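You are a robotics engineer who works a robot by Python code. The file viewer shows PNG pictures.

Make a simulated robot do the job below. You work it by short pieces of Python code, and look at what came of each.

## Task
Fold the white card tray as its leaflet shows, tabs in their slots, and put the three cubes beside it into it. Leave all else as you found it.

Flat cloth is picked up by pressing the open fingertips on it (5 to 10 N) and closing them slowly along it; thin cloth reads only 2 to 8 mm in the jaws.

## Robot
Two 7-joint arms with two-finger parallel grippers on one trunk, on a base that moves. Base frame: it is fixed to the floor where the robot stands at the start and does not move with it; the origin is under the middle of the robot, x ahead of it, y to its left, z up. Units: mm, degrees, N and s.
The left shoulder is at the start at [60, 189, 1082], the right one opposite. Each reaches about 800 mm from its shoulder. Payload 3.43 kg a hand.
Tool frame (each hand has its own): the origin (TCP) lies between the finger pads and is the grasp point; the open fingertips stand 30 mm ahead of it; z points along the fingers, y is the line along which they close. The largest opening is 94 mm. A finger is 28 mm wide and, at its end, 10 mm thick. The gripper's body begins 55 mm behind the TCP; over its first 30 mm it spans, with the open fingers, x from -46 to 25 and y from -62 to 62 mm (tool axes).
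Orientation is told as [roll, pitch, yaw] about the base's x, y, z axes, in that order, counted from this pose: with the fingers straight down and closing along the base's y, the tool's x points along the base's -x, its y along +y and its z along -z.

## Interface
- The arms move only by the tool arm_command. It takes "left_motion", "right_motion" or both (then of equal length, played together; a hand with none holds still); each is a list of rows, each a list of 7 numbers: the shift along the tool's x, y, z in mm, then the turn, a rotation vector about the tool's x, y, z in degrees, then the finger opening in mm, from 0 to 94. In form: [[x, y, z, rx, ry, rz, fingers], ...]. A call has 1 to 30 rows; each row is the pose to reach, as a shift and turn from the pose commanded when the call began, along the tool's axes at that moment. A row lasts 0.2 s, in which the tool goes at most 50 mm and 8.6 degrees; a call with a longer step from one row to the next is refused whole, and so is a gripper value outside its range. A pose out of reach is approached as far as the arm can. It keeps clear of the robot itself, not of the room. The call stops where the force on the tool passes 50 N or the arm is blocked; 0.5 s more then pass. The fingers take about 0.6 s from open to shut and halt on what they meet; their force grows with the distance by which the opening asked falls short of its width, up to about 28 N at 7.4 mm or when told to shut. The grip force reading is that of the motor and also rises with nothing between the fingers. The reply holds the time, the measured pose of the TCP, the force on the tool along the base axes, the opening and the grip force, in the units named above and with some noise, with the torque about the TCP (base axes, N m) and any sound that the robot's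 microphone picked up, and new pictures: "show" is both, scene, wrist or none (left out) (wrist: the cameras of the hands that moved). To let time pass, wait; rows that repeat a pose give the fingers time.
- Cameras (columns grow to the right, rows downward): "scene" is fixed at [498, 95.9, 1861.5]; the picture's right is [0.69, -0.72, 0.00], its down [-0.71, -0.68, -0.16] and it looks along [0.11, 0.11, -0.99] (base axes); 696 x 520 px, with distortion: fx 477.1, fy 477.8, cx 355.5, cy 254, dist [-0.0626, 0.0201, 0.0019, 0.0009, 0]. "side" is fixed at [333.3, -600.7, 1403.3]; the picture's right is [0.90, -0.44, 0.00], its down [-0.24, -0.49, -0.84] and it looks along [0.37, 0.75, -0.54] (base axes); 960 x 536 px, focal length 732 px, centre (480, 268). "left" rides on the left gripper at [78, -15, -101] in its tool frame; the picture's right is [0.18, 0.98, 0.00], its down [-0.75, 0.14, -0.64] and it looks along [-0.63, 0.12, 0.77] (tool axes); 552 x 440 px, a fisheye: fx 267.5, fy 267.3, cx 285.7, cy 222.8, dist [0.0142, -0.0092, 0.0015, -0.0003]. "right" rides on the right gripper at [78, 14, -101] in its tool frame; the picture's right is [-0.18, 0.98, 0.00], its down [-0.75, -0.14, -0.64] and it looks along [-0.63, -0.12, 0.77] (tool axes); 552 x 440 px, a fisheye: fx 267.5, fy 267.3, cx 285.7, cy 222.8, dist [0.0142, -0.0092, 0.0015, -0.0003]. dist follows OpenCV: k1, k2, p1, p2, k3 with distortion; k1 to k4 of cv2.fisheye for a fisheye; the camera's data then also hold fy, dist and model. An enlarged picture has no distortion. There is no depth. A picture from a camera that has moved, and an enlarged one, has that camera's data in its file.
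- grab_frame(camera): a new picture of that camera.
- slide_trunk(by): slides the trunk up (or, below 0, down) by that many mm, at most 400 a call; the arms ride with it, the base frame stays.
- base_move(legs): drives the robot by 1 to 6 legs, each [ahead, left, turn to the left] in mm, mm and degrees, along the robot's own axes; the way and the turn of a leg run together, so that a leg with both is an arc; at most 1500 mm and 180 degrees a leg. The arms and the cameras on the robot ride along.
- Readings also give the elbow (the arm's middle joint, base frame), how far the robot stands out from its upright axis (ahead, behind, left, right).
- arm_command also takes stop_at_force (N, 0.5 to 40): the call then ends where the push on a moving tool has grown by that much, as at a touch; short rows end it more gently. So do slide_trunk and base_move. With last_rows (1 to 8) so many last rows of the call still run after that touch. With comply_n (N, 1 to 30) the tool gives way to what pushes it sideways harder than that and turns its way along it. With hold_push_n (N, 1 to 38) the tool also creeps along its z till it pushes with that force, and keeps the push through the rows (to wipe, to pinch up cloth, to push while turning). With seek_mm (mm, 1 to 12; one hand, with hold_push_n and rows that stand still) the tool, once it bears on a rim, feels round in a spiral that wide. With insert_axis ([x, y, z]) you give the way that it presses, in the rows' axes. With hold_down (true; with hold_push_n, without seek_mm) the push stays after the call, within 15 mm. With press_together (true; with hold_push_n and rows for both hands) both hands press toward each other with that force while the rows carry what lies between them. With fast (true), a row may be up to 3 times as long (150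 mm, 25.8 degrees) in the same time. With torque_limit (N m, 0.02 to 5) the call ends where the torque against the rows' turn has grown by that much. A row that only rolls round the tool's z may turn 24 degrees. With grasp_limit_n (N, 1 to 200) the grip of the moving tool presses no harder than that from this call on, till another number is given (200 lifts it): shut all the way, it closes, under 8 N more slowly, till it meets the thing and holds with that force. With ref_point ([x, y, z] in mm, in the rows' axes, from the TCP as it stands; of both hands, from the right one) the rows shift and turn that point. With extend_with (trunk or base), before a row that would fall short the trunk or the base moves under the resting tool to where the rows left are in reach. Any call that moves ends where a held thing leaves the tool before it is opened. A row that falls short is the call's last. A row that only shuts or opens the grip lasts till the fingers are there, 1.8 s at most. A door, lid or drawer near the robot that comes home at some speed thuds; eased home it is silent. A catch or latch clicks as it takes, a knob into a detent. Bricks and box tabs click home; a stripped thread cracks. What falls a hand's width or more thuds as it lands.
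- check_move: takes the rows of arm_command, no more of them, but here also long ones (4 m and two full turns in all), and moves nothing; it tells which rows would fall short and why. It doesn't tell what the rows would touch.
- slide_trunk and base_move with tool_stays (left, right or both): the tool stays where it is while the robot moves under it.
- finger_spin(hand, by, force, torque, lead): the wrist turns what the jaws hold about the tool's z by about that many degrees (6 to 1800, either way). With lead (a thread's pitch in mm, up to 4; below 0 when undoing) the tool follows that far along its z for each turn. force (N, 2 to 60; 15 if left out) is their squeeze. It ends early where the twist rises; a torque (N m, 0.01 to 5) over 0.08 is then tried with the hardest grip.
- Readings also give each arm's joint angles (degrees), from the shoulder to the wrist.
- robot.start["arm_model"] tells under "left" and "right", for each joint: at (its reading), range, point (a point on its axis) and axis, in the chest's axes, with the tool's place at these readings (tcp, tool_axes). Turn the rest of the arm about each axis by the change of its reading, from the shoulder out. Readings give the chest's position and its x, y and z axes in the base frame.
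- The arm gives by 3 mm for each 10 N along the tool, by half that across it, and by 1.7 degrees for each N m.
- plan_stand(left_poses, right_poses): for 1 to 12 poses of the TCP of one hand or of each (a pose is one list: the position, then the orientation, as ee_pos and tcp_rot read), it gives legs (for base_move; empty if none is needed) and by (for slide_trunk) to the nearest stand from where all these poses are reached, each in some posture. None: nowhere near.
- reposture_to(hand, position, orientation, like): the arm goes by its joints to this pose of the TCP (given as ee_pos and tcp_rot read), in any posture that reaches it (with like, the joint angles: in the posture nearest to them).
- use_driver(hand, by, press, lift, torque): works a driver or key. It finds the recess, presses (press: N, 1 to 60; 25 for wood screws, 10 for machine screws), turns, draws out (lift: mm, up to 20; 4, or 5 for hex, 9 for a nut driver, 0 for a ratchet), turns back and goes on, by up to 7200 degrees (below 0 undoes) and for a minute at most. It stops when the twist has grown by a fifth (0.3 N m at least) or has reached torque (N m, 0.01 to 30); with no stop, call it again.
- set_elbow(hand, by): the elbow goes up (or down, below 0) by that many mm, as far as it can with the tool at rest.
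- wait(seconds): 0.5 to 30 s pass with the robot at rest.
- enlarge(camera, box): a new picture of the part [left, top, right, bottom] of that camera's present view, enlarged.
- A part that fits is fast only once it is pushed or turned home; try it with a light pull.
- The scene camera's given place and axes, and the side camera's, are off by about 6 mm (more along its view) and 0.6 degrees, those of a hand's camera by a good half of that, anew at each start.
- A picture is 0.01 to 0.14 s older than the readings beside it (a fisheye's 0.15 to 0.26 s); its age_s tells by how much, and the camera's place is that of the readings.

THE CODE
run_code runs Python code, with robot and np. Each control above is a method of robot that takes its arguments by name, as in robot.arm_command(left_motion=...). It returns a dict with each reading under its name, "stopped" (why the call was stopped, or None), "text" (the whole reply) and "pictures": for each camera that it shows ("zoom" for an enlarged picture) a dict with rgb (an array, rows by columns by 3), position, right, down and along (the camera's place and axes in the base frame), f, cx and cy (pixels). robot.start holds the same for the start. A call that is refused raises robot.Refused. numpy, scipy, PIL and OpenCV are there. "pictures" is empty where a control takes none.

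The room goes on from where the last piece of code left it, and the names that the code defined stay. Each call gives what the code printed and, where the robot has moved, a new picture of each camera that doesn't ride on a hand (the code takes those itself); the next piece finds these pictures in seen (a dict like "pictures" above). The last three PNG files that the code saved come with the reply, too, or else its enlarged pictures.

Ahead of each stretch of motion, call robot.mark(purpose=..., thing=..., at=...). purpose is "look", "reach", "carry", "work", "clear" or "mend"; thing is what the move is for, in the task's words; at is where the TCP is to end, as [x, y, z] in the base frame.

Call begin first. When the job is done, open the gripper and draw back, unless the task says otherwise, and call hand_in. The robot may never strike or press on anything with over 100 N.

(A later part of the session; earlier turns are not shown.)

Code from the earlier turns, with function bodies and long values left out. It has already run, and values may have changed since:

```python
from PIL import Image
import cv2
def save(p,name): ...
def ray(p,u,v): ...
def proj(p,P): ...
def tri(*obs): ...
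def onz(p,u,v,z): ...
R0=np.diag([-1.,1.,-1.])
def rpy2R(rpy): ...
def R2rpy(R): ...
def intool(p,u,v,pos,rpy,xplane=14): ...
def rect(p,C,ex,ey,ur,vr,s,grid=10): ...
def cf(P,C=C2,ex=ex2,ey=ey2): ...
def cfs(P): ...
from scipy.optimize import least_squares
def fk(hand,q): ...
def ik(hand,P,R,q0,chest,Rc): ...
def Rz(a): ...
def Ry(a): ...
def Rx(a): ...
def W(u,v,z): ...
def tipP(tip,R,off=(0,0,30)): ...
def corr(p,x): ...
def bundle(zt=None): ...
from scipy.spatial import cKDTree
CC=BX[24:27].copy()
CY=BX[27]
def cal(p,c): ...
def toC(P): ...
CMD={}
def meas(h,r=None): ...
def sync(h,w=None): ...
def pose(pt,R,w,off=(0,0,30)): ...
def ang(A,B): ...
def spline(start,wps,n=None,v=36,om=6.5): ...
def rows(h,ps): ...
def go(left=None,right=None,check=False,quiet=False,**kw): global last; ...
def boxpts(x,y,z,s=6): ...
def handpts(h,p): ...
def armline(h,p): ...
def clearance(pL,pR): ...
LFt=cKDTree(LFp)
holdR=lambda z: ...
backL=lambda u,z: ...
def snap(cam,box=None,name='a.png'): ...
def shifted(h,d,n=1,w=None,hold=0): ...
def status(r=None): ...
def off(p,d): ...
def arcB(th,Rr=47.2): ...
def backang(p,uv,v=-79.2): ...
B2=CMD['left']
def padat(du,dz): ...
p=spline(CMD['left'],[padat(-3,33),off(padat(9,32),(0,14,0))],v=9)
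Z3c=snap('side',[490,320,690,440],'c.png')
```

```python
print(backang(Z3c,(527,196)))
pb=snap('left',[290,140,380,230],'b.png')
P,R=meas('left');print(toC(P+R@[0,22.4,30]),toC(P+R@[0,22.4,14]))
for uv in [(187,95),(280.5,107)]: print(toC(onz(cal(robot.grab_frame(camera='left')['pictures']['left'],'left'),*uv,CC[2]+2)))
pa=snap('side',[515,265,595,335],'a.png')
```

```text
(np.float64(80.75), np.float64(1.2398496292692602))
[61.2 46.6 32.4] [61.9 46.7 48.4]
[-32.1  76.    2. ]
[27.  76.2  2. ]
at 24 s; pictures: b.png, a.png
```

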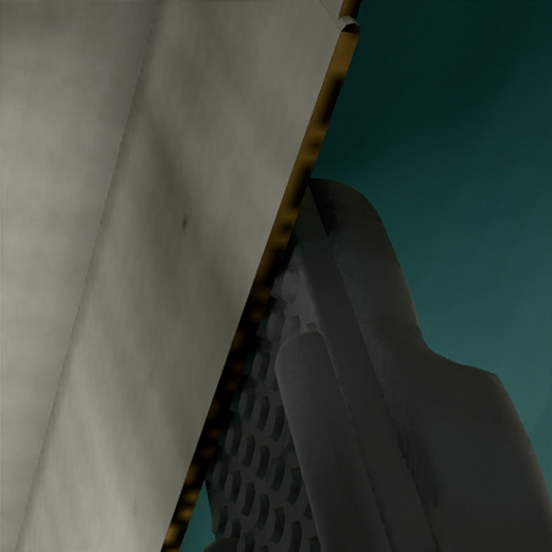

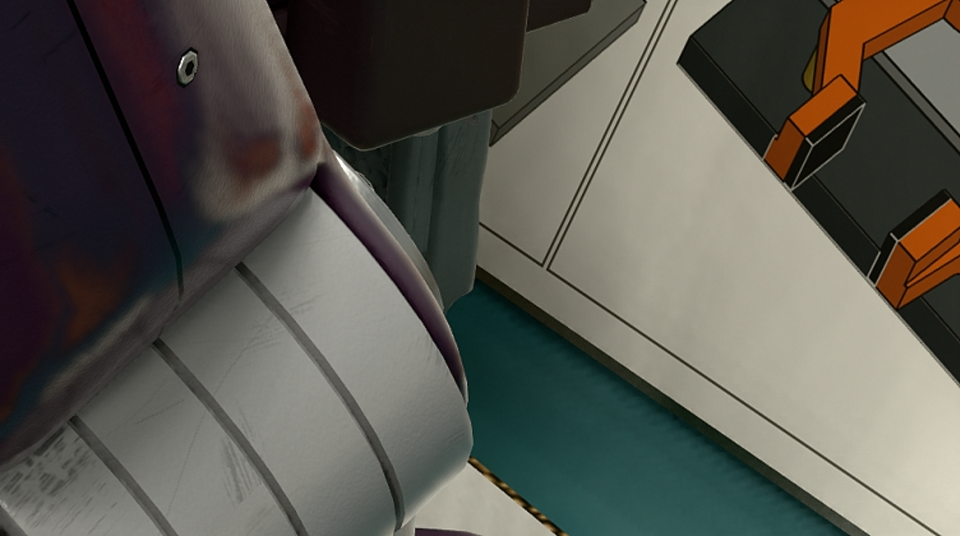

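```python
last=robot.wait(seconds=1.0);status()
```

```text
left tip [38.8 46.4 33.4] rpy [ -2.6  -0.2 -89.9] Fmean [0.58, 0.08, 0.13] T [0.0, 0.02, 0.01] w 44.8 0.1 meas-cmd [-0.2  0.8 -1.2]
right tip [-20.1 -21.3   9.4] rpy [  0.  -32.6  50.1] Fmean [-3.27, 0.78, 19.92] T [0.09, 0.04, 0.11] w 19.1 0.0 meas-cmd [0.1 2.1 6.9]
stopped: None ['time_s: 24.5']
at 25 s; pictures: scene, side
```

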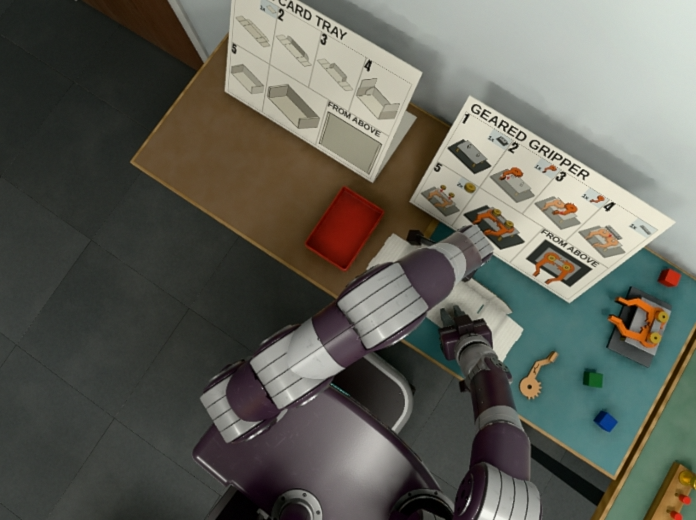

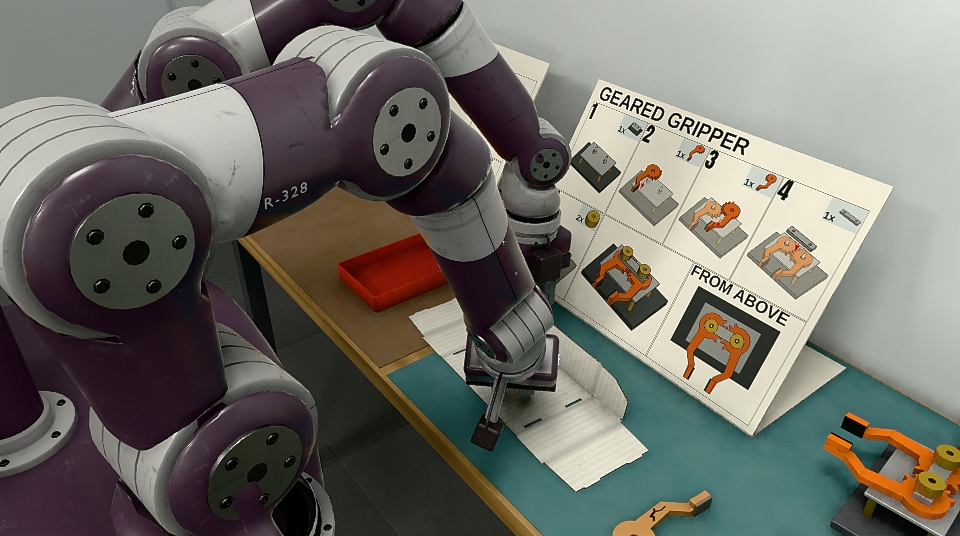

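```python
RBc=Rz(-CY)@B2[1]
HU,HZ=53.5,1.5
def padL(th,r,v,w): return pose((HU+r*np.cos(np.radians(th)),v,HZ+r*np.sin(np.radians(th))),RBc,w,(0,w/2,30))
p=[padL(t,r,46,w) for t,r,w in [(85,33,42),(100,32,37),(116,31,32),(131,30,30),(144,30,30),(154,30,30),(160,30,30),(160,30,30),(160,30,30),(160,30,30)]]
print(clearance(p[-1],CMD['right']));go(left=p,check=True)
robot.mark(purpose="work",thing="white card tray: press the back wall's crease",at=p[-1][0].tolist())
go(left=p)
Z3c=snap('side',[490,320,690,440],'a.png')
p=[padL(t,r,v,30) for t,r,v in [(150,30.5,46),(130,31,46),(108,31,48),(88,30,52),(74,29,57),(68,29,60),(68,29,60),(68,29,60)]]
robot.mark(purpose="clear",thing="white card tray: back wall",at=p[-1][0].tolist())
go(left=p)
Z3d=snap('side',[490,320,690,440],'c.png');pb=snap('left',None,'b.png')
```

```text
('hands 34 arms(axis) 210 Lhand-Rarm 158 Rhand-Larm 154', array([-20.,  45.,   6., 100.,   2.,  32., -72.]), array([ -14.,   -8.,   87.,   78.,   99.,   18., -131.]), np.float64(0.0))
10 rows: every row is in reach
left tip [13.4 45.6 17.9] rpy [ -1.4   0.2 -89.8] Fmean [6.13, 2.3, 13.66] T [0.02, -0.35, 0.04] w 30.5 3.4 meas-cmd [ 2.5 -0.5  5.5]
right tip [-20.1 -21.4   9.4] rpy [ -0.1 -32.6  50.1] Fmean [-2.27, 0.84, 19.9] T [0.09, 0.04, 0.12] w 19.1 0.1 meas-cmd [0.1 2.1 6.9]
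stopped: None ['time_s: 26.6']
left tip [50.1 61.  29.1] rpy [ -2.6   0.3 -89.8] Fmean [0.57, -0.17, 0.36] T [0.04, -0.0, -0.03] w 29.4 0.1 meas-cmd [0.7 0.8 0. ]
right tip [-20.1 -21.4   9.4] rpy [ -0.1 -32.6  50.1] Fmean [-2.7, 1.0, 19.93] T [0.11, 0.08, 0.07] w 19.1 0.0 meas-cmd [0.1 2.1 6.9]
stopped: None ['time_s: 28.3']
at 28 s; pictures: scene, side, a.png, c.png, b.png
```

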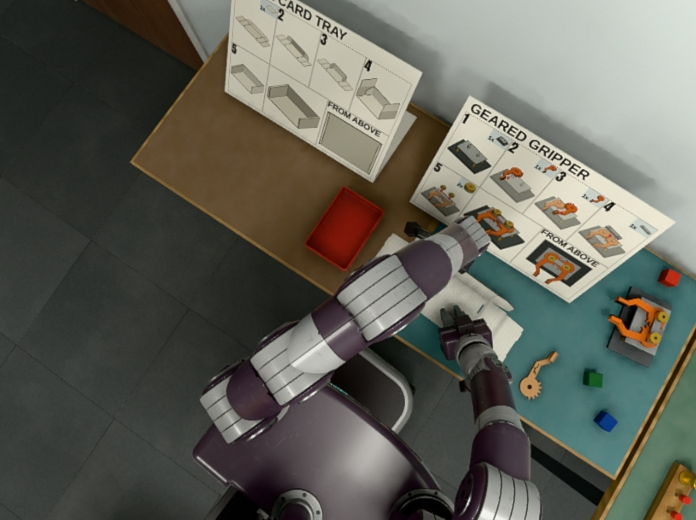

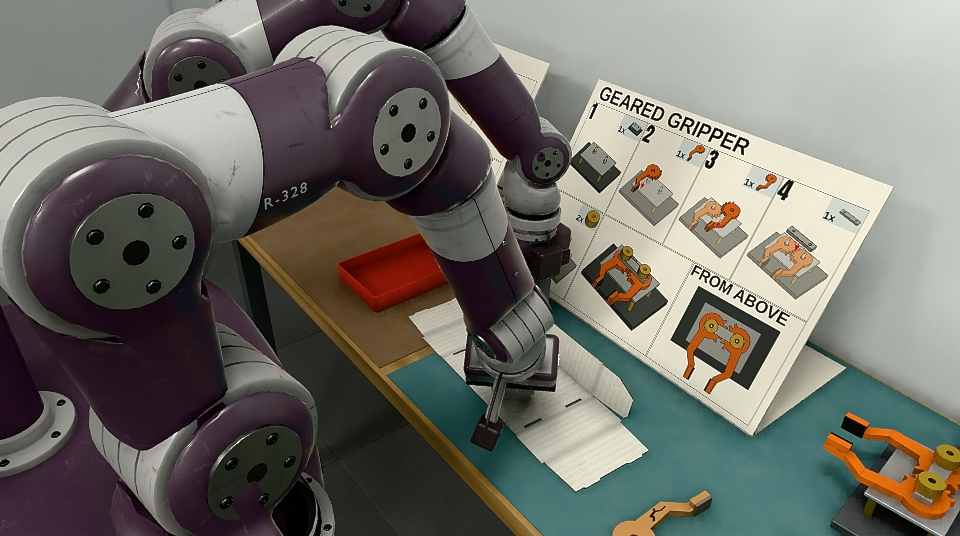

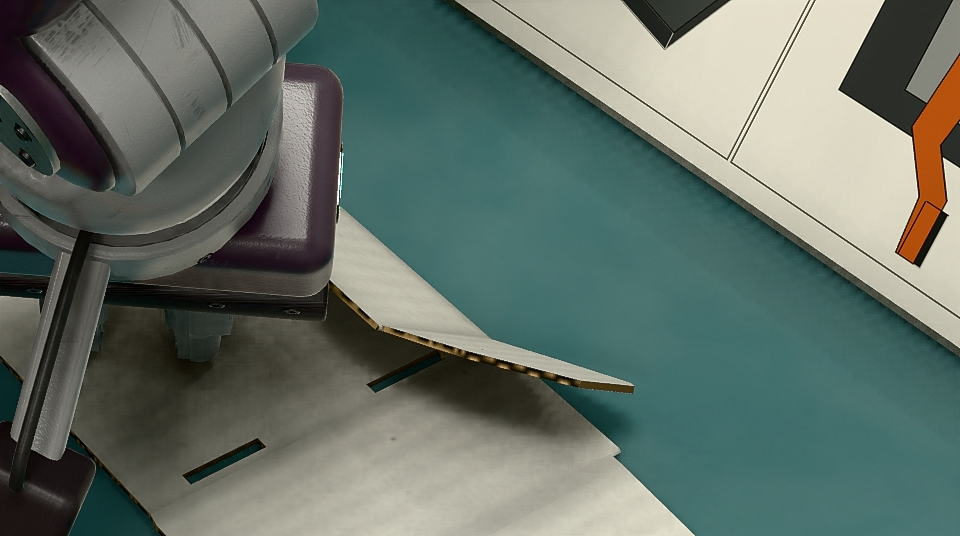

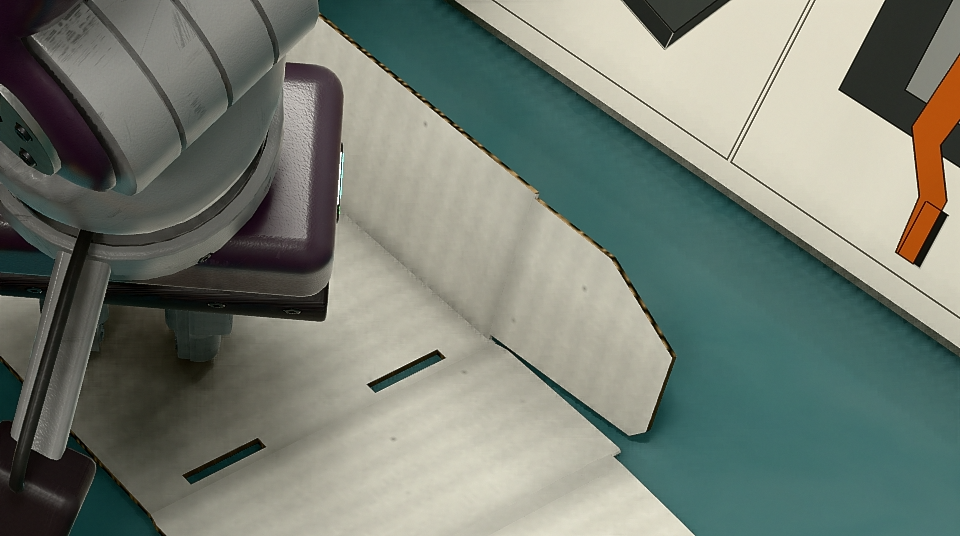

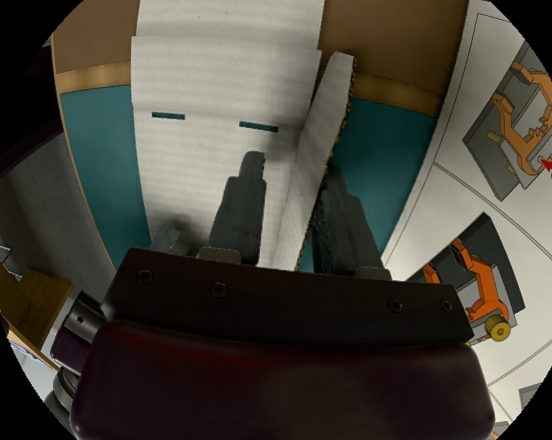

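```python
print(backang(Z3c,(379,328)),backang(Z3d,(537,192)))
pb=snap('left',[280,140,370,230],'b.png');pa=snap('left',[270,40,380,150],'a.png');pc=snap('side',[560,345,640,425],'c.png')
```

```text
(np.float64(148.0), np.float64(1.2337859439933305)) (np.float64(76.25), np.float64(2.5098509205710786))
at 28 s; pictures: b.png, a.png, c.png
```

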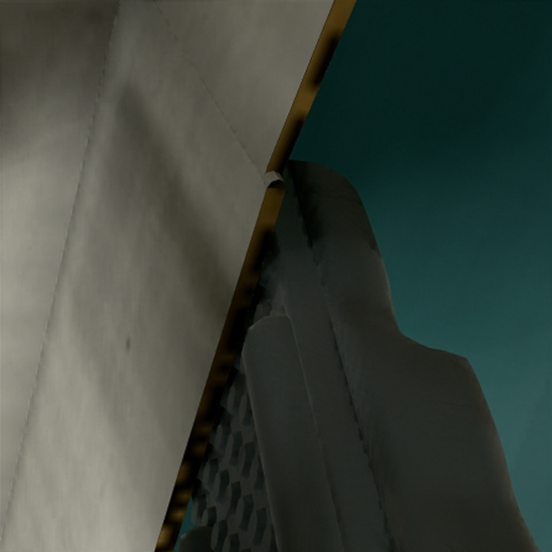

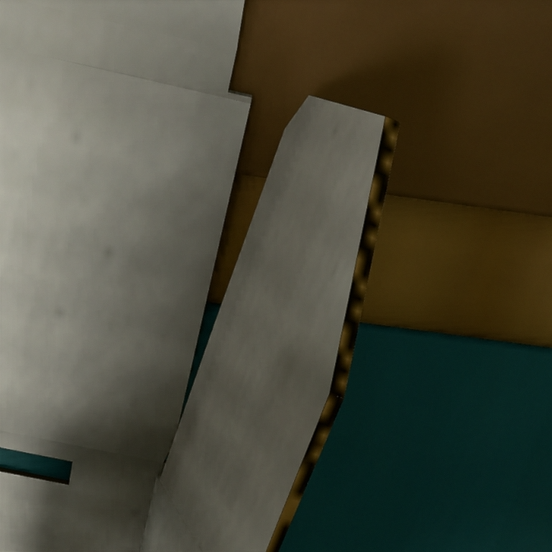

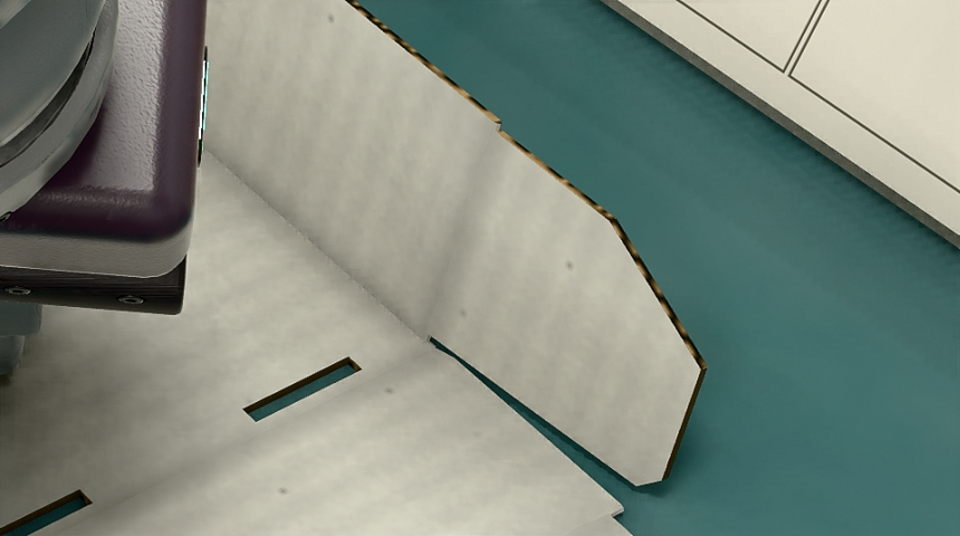

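```python
RE=Rz(-90)@R0
EV=78.6
def earL(upad,vedge,z,w):   # front finger's pad plane and its inner (-v) edge, from the ear's crease
    return pose((HU+upad,EV+vedge,z),RE,w,(-14,-w/2,30))
p=spline(CMD['left'],[earL(-3,-18,54,22),earL(22,6,62,15),earL(43,26,52,14),earL(46,30,25,14)],v=18)
print(len(p),min(LFt.query(handpts('left',q))[0].min() for q in p))
robot.mark(purpose="reach",thing="white card tray: left ear",at=p[-1][0].tolist())
go(left=p+[p[-1]]*2)
Z3d=snap('side',[490,320,690,440],'c.png');pb=snap('left',None,'b.png')
```

```text
9 21.315324975481712
left tip [105.1 124.5  25.7] rpy [ -0.2   0.2 -89.9] Fmean [-0.19, -0.09, 0.24] T [-0.01, -0.01, 0.0] w 15.4 0.0 meas-cmd [-1.3  1.8  0.7]
right tip [-20.  -21.4   9.4] rpy [ -0.1 -32.5  50.3] Fmean [-2.85, 0.09, 20.19] T [0.08, 0.06, 0.07] w 19.1 0.0 meas-cmd [0.2 2.1 6.9]
stopped: None ['time_s: 30.7']
at 31 s; pictures: scene, side, c.png, b.png
```

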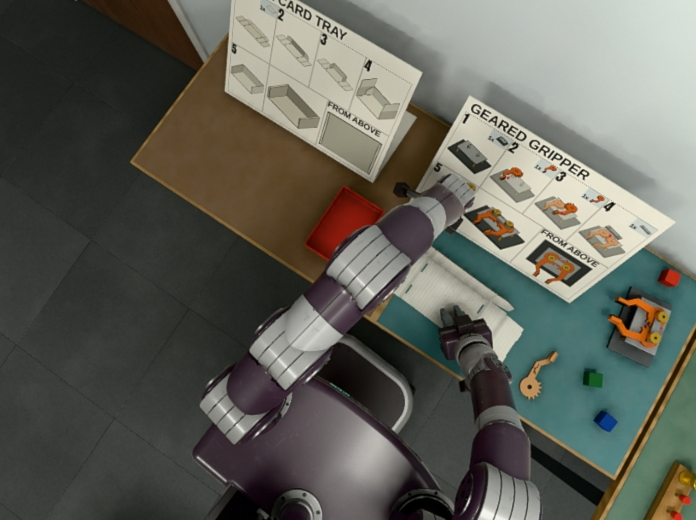

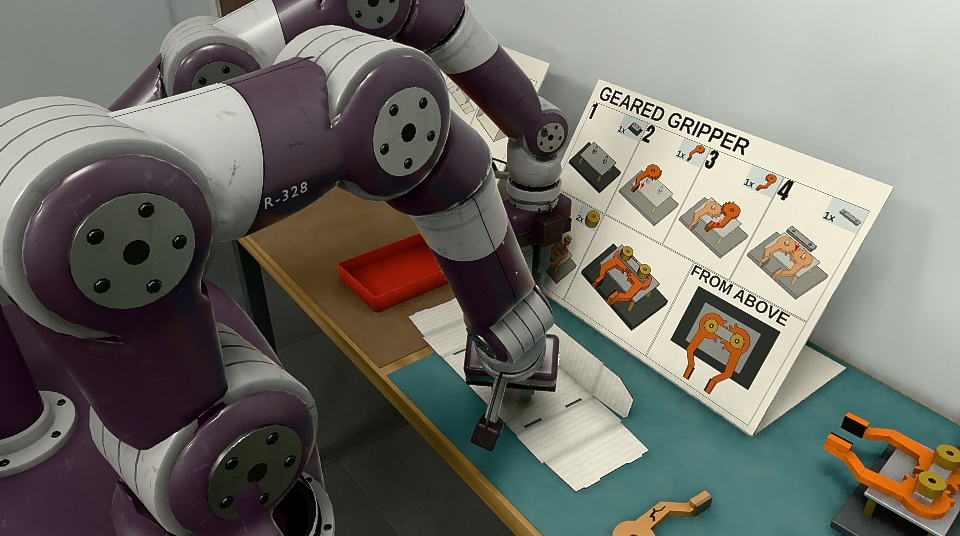

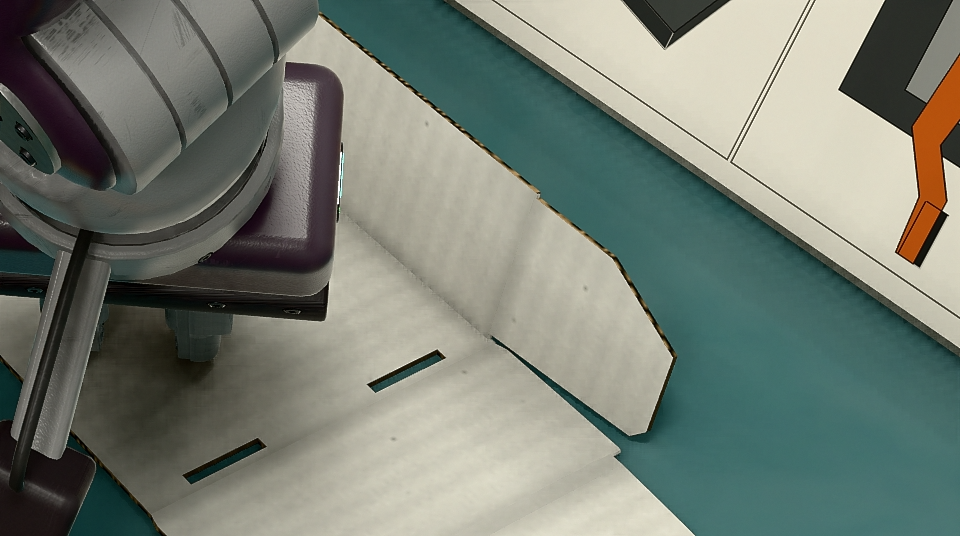

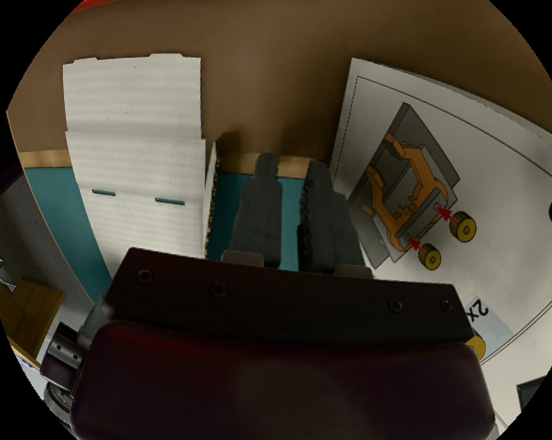

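```python
print(backang(Z3d,(538,191)))
EARP=[(22,30,14),(8,30,17),(-6,26,26),(-17,17,38),(-24,6,45),(-26,-4,45),(-25,-15,41),(-21,-24,30),(-14.5,-30,17)]
p=spline(CMD['left'],[earL(a,b,24,w) for a,b,w in EARP],v=9)
print(len(p),[clearance(q,CMD['right'])[0] for q in p[-6::2]])
robot.mark(purpose="work",thing="white card tray: fold the left ear in",at=p[-1][0].tolist())
go(left=p+[p[-1]]*2,stop_at_force=10)
Z3d=snap('side',[430,260,690,440],'c.png');pb=snap('left',None,'b.png');pa=snap('right',[60,100,460,300],'a.png')
```

```text
(np.float64(75.75), np.float64(3.270207914167264))
14 ['hands 96 arms(axis) 270 Lhand-Rarm 215 Rhand-Larm 207', 'hands 83 arms(axis) 255 Lhand-Rarm 201 Rhand-Larm 196', 'hands 70 arms(axis) 243 Lhand-Rarm 189 Rhand-Larm 186']
left tip [48.3 62.2 24.1] rpy [  0.2   0.5 -89.9] Fmean [0.2, 0.52, 0.45] T [-0.0, -0.01, 0.0] w 17.3 0.2 meas-cmd [ 0.7 -0.7  0.1]
right tip [-19.9 -21.5   9.4] rpy [  0.  -32.6  50. ] Fmean [-2.96, 0.01, 20.32] T [0.08, 0.07, 0.04] w 19.1 0.0 meas-cmd [0.3 2.  6.9]
stopped: None ['time_s: 35.5']
at 36 s; pictures: scene, side, c.png, b.png, a.png
```

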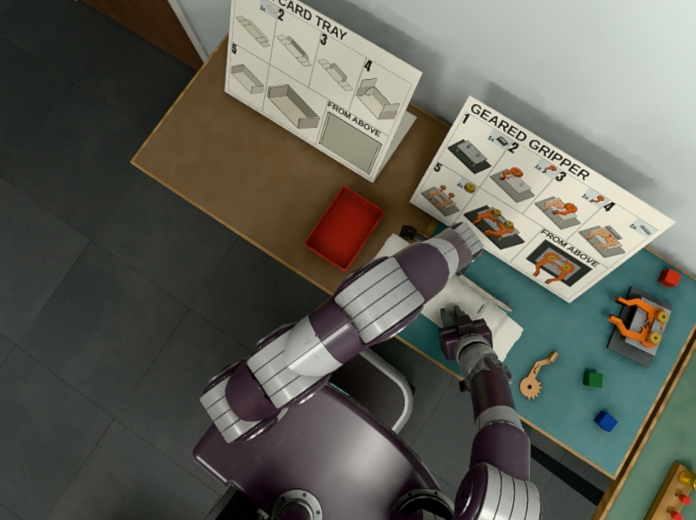

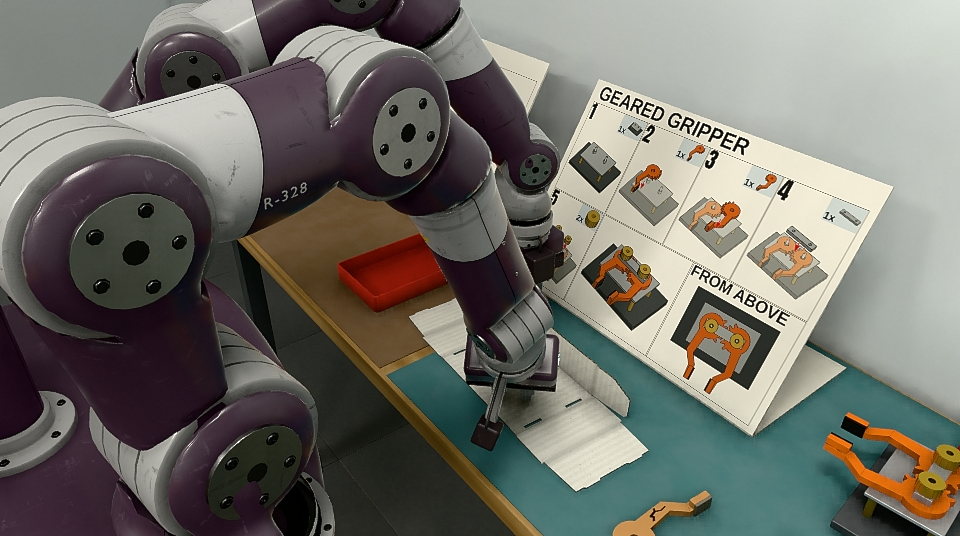

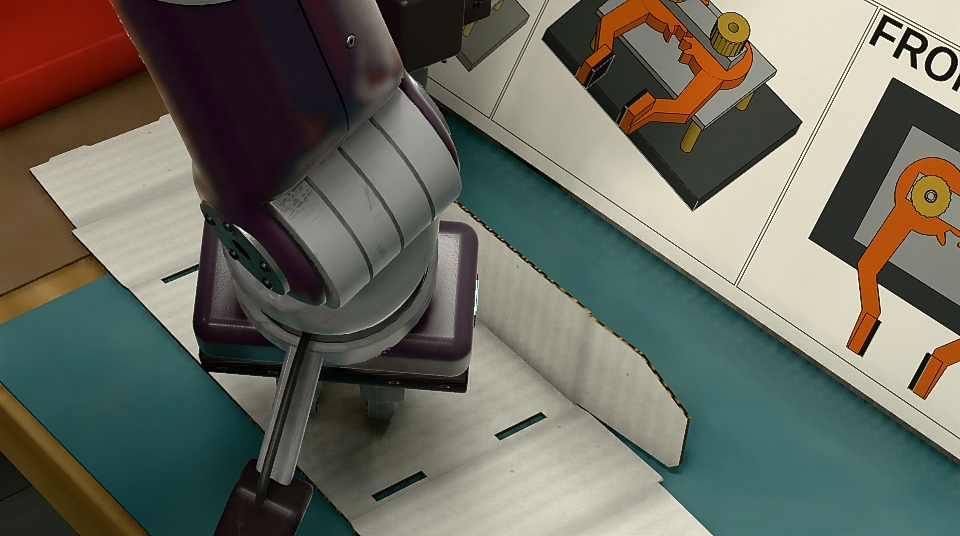

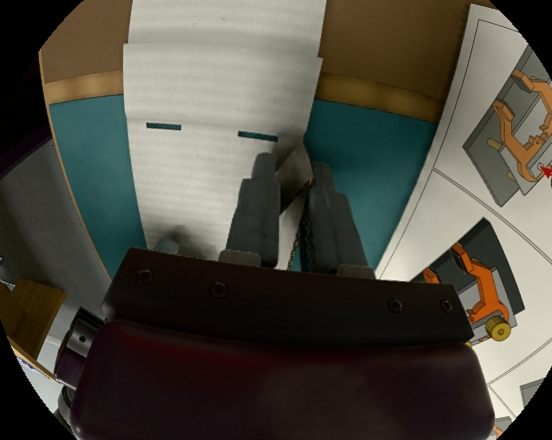

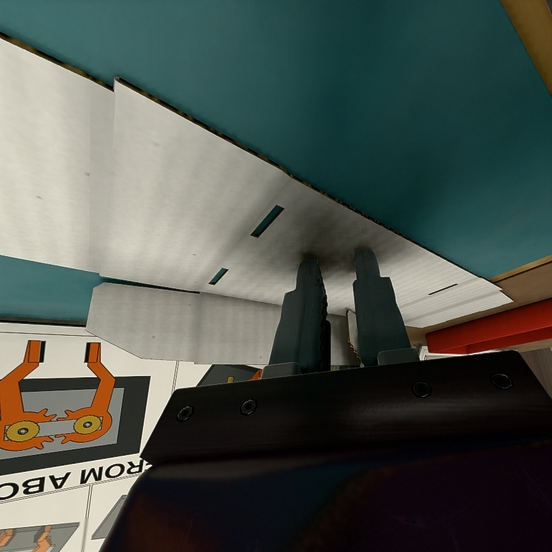

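```python
p=spline(CMD['left'],[earL(-24,-18,27,42),earL(-28,0,40,46),earL(-32,6,66,42)],v=14)
robot.mark(purpose="clear",thing="white card tray: left ear",at=p[-1][0].tolist())
go(left=p)
Z3d=snap('side',[430,260,690,440],'c.png');pb=snap('left',[170,100,370,280],'b.png');pa=snap('left',None,'a.png')
```

```text
left tip [ 40.1 100.3  66.6] rpy [ -0.1  -0.2 -89.9] F [-0.16, -0.49, 0.1] T [-0.04, -0.04, 0.01] w 41.2 0.1 meas-cmd [-2.4  1.8  0.6]
right tip [-19.9 -21.5   9.4] rpy [  0.  -32.6  50. ] F [-2.93, -0.98, 19.1] T [0.11, 0.04, 0.02] w 19.1 0.0 meas-cmd [0.3 2.  6.9]
stopped: None ['time_s: 37.1']
at 37 s; pictures: scene, side, c.png, b.png, a.png
```

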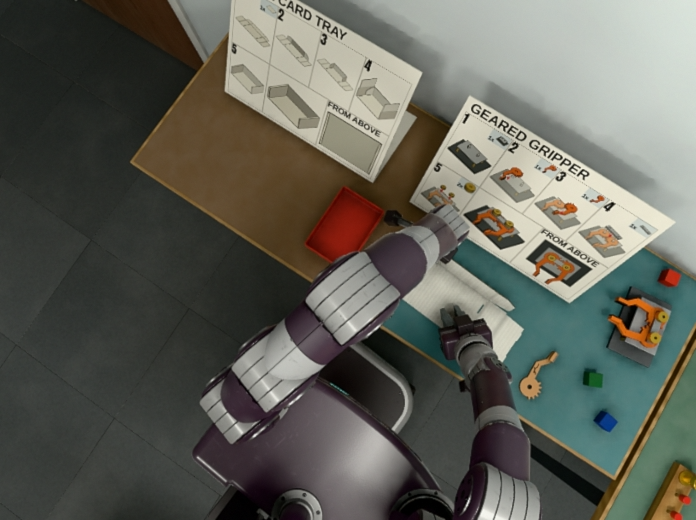

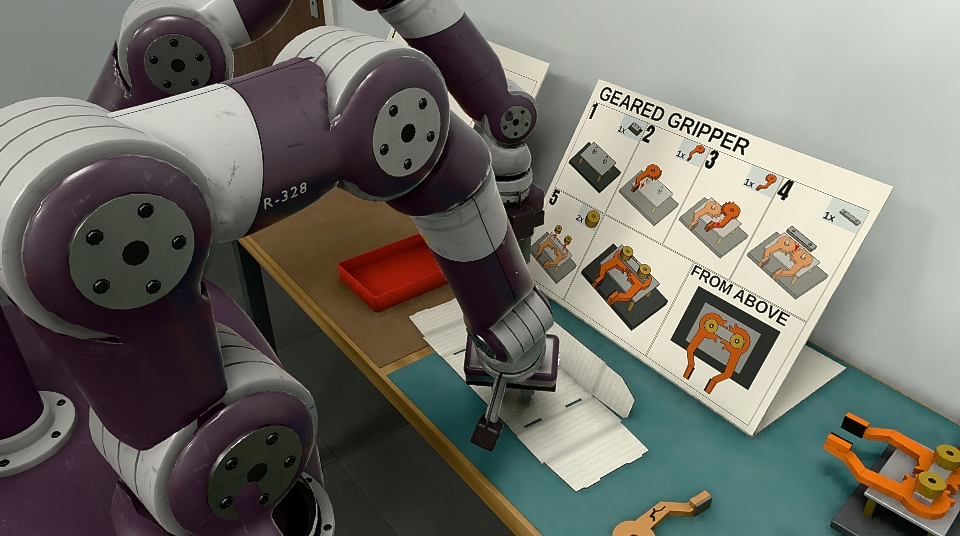

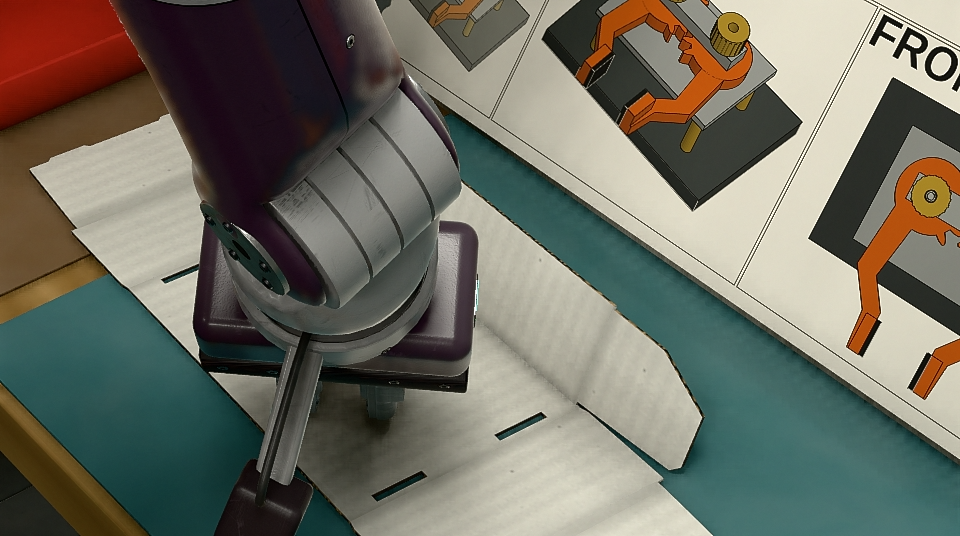

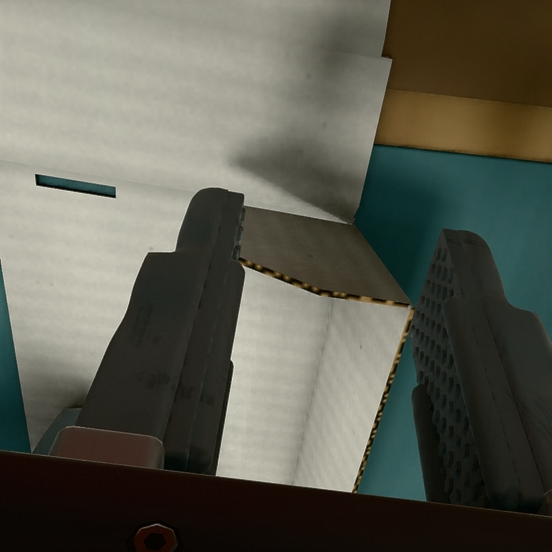

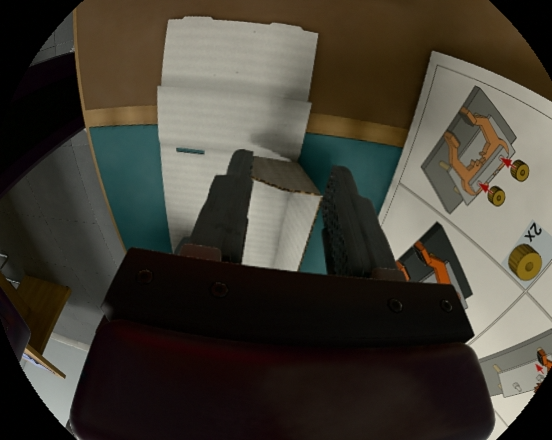

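```python
def card(al=75,eL=0,eR=0,sL=(0,0,0),sR=(0,0,0),org=(0,0,0),yaw=0):
    r=np.radians;P={}
    P['floor']=np.array([(-56.1,-82,0),(56.1,-82,0),(56.1,82,0),(-56.1,82,0)])
    up=np.array([np.cos(r(al)),0,np.sin(r(al))]);n=np.array([-np.sin(r(al)),0,np.cos(r(al))]);h=np.array([56.1,0,0]);ev=np.array([0,1,0.]);eu=np.array([1,0,0.])
    P['back']=np.array([h-79.2*ev,h+79.2*ev,h+79.2*ev+47.2*up,h-79.2*ev+47.2*up])
    for s,e,sd,nm in ((1,eL,sL,'L'),(-1,eR,sR,'R')):
        d=s*ev*np.cos(r(e))+n*np.sin(r(e))
        P['ear'+nm]=np.array([h+s*79.2*ev+a*d+b*up for a,b in [(0,2.4),(47.5,2.4),(51.5,6.5),(51.5,29.5),(26,44.2),(0,45.3)]])
        a=np.cumsum(sd);ds=[s*ev*np.cos(r(x))+np.array([0,0,np.sin(r(x))]) for x in a]
        A=s*82*ev;B=A+46.9*ds[0];Cc=B+4.9*ds[1];D=Cc+44.8*ds[2]
        P['wall'+nm]=np.array([A-57*eu,A+57*eu,B+57*eu,B-57*eu])
        P['strip'+nm]=np.array([B-53.8*eu,B+53.8*eu,Cc+53.4*eu,Cc-53.4*eu])
        P['flap'+nm]=np.array([Cc-53.4*eu,Cc+53.4*eu]+[D+u*eu+t*ds[2] for u,t in [(50.7,0),(40.6,0),(38.7,2),(20.8,2),(18.7,0),(-18.7,0),(-20.8,2),(-38.7,2),(-40.6,0),(-50.7,0)]])
        for k,u in enumerate((-29.7,29.7)): P['slot'+nm+str(k)]=np.array([(u-12,s*75.1,0),(u+12,s*75.1,0),(u+12,s*78.4,0),(u-12,s*78.4,0)])
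    return {k:np.array([W(*(Rz(yaw)@x+np.array(org))) for x in v]) for k,v in P.items()}
def overlay(p,M,name):
    im=np.ascontiguousarray(np.asarray(p['rgb']).astype('uint8')).copy()
    for k,v in M.items():
        pts=np.vstack([np.linspace(a,b,6) for a,b in zip(v,np.roll(v,-1,0))])
        cv2.polylines(im,[(proj(p,pts)*16).astype('int32')],True,(255,0,0),1,cv2.LINE_AA,4)
    Image.fromarray(im).save(name)
def cardcloud(M,keys=None):
    o=[]
    for k,v in M.items():
        if k.startswith('slot') or (keys and k not in keys): continue
        c=v.mean(0);e=np.vstack([np.linspace(a,b,max(2,int(np.linalg.norm(b-a)/2.5))) for a,b in zip(v,np.roll(v,-1,0))])
        o+=[c+(e-c)*s for s in np.linspace(0.05,1,14)]
    return cKDTree(np.vstack(o))
def f(x):
    M=card(x[0],x[1],org=(x[2],x[3],1.5))
    return np.r_[proj(pb,M['back'][2])[0]-(412,308),proj(pb,M['earL'][4])[0]-(321,293),proj(pb,M['slotL0'].mean(0)+[0,0,.75])[0]-(76,186),proj(pb,M['earL'][0])[0]-(353,224)]
s=least_squares(f,[75,80,-3,0]);print(s.x,s.fun)
overlay(pa,card(s.x[0],s.x[1],org=(*s.x[2:],1.5)),'a.png')
pr_=snap('right',[60,20,400,300],'b.png')
overlay(pr_,card(s.x[0],s.x[1],-8,org=(0.5,3.8,2)),'b.png')
```

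```text
[70.5 81.9 -4.3 -0.4] [-1.9 -1.   1.4  0.5  1.7 -1.7 -1.2  1.7]
at 37 s; pictures: a.png, b.png
```

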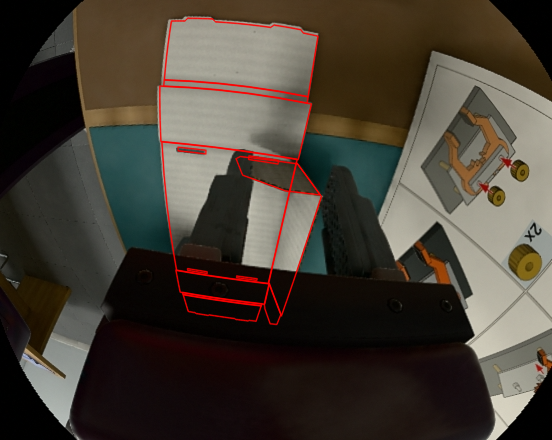

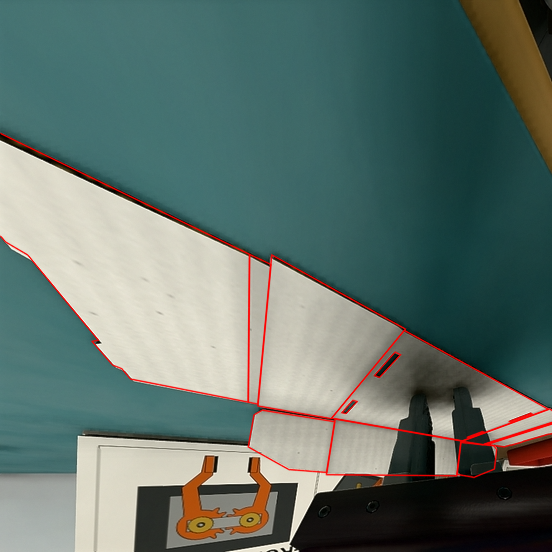

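```python
OL=np.array([-3.7,-0.5,1.5]);OR=np.array([0.5,3.8,1.5])
def earR(upad,vedge,z,w): return pose((56.1+OR[0]+upad,-79.2+OR[1]-vedge,z),Rz(90)@R0,w,(-14,w/2,30))
LH=Rz(-55)@Ry(-28)@R0
holdL=lambda z: pose((-14,16,z),LH,20,(14,0,30))
pR=spline(CMD['right'],[off(CMD['right'],(0,-6,24)),pose((25,-90,64),Rz(68)@Ry(-14)@R0,16),earR(34,28,58,14),earR(38,30,26,14)],v=22)
pL=spline(CMD['left'],[pose((12,72,70),Rz(-72)@Ry(-14)@R0,28),pose((-14,26,32),LH,20,(14,0,30)),holdL(5)],n=len(pR))
T=cardcloud(card(72,82,-8,org=(-1.5,1.5,1.5)))
print([clearance(a,b)[0][:24] for a,b in zip(pL[::2],pR[::2])])
print([round(T.query(handpts('left',a))[0].min()) for a in pL],[round(T.query(handpts('right',a))[0].min()) for a in pR],min(LFt.query(handpts('right',q))[0].min() for q in pR))
pL+=[holdL(2),holdL(-1.5),holdL(-4),holdL(-4),holdL(-4)]
r=go(pL,pR,check=True)
if 'every row' in r['text']:
    robot.mark(purpose="reach",thing="white card tray: right ear, with the floor held",at=pR[-1][0].tolist())
    go(pL,pR)
    print(last['left_joint angles'],last['right_joint angles'])
    pa=snap('left',None,'a.png');pb=snap('right',None,'b.png');overlay(pb,card(72,82,-8,org=OR),'b.png');pc=snap('right',[280,30,520,270],'c.png')
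```

```text
['hands 102 arms(axis) 278', 'hands 95 arms(axis) 278 ', 'hands 99 arms(axis) 271 ', 'hands 105 arms(axis) 269', 'hands 117 arms(axis) 271', 'hands 120 arms(axis) 271', 'hands 115 arms(axis) 266']
[19, 19, 18, 18, 18, 18, 17, 21, 31, 37, 29, 13, 4] [5, 22, 35, 47, 41, 32, 24, 20, 19, 18, 15, 13, 13] 40.720356332574774
18 rows: every row is in reach
left tip [-6.4  5.7  9.4] rpy [  0.3 -28.2 -55.2] Fmean [-1.83, 1.12, 20.73] T [-0.06, 0.08, 0.01] w 21.2 0.1 meas-cmd [ 0.4 -0.2  6.8]
right tip [ 100.7 -118.6   26.1] rpy [ 0.1  0.1 90.1] Fmean [-0.38, 0.31, 0.05] T [0.01, 0.02, 0.01] w 16.0 0.0 meas-cmd [-0.8  0.8  0.1]
stopped: None ['time_s: 40.8']
[-17.2, 9.7, 60.8, 88.9, 98.7, 16.9, -133.5] [-8.3, 47.7, 11.4, 79.0, -0.2, 41.9, -81.7]
at 41 s; pictures: scene, side, a.png, b.png, c.png
```

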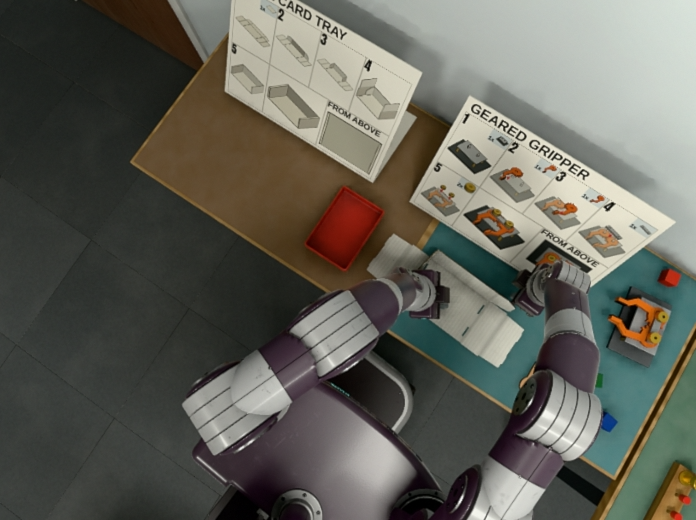

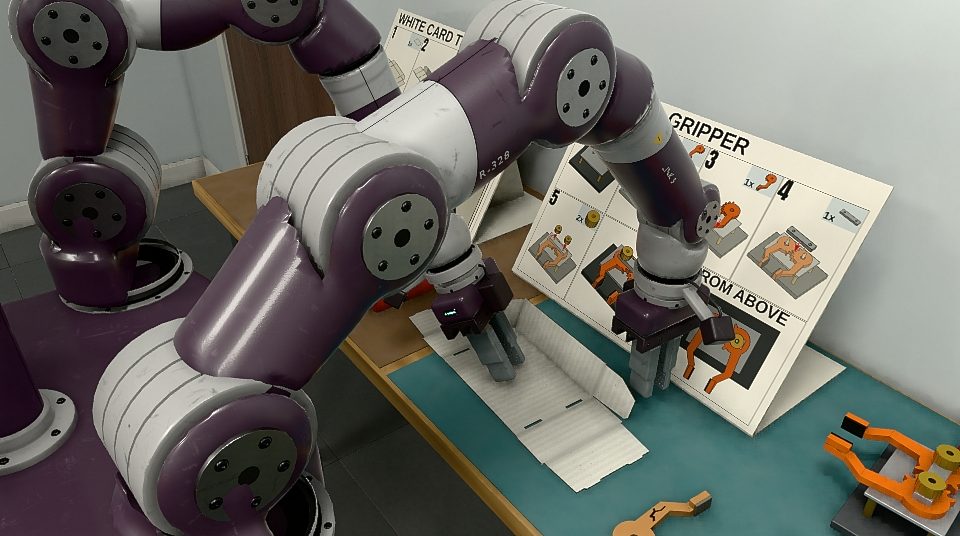

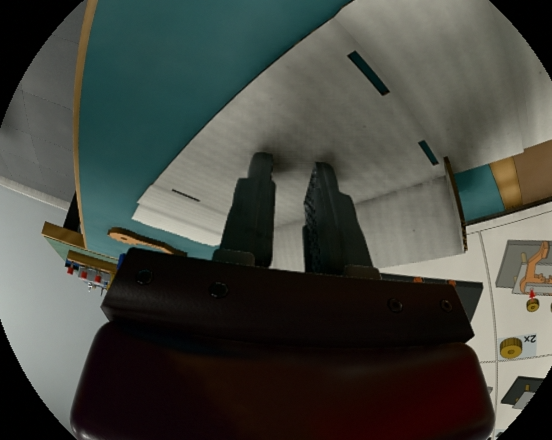

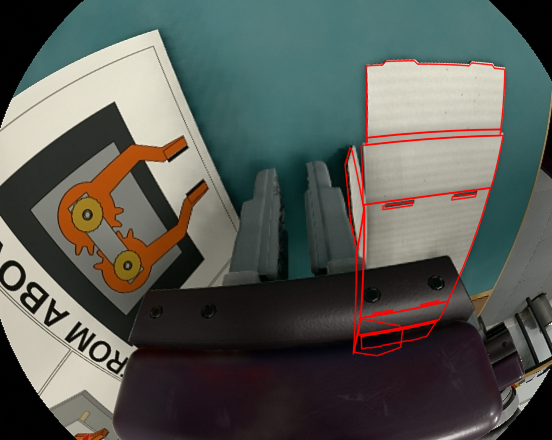

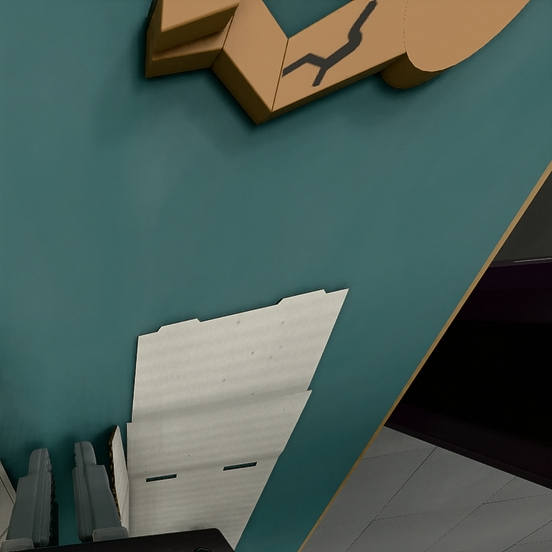

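```python
for uv in [(161,479),(240,466),(139,335),(349,289),(258,124)]: print(toC(onz(pc,*uv,CC[2]+2.2)))
p=spline(CMD['right'],[earR(a,b,24,w) for a,b,w in EARP],v=8)
print(len(p),[clearance(CMD['left'],q)[0] for q in p[-6::2]])
robot.mark(purpose="work",thing="white card tray: fold the right ear in",at=p[-1][0].tolist())
go(right=p+[p[-1]]*2)
pb=snap('right',[190,80,390,280],'b.png');pc=snap('side',[490,300,690,440],'c.png')
```

```text
[ 28.6 -73.7   2.2]
[-30.  -75.5   2.2]
[  50.  -175.4    2.2]
[ -50.3 -175.6    2.2]
[   9.7 -232.8    2.2]
14 ['hands 65 arms(axis) 230 Lhand-Rarm 178 Rhand-Larm 178', 'hands 52 arms(axis) 216 Lhand-Rarm 167 Rhand-Larm 166', 'hands 40 arms(axis) 205 Lhand-Rarm 157 Rhand-Larm 155']
left tip [-6.4  5.6  9.5] rpy [  0.3 -28.4 -55.3] Fmean [-1.27, 0.56, 20.22] T [-0.03, 0.07, -0.02] w 21.2 0.0 meas-cmd [ 0.4 -0.2  6.8]
right tip [ 51.7 -60.2  24.4] rpy [-0.3  0.2 90.3] Fmean [0.24, -0.06, 0.25] T [-0.0, -0.03, 0.02] w 15.0 0.7 meas-cmd [ 1.  -0.7  0.4]
stopped: None ['time_s: 45.0']
at 45 s; pictures: scene, side, b.png, c.png
```

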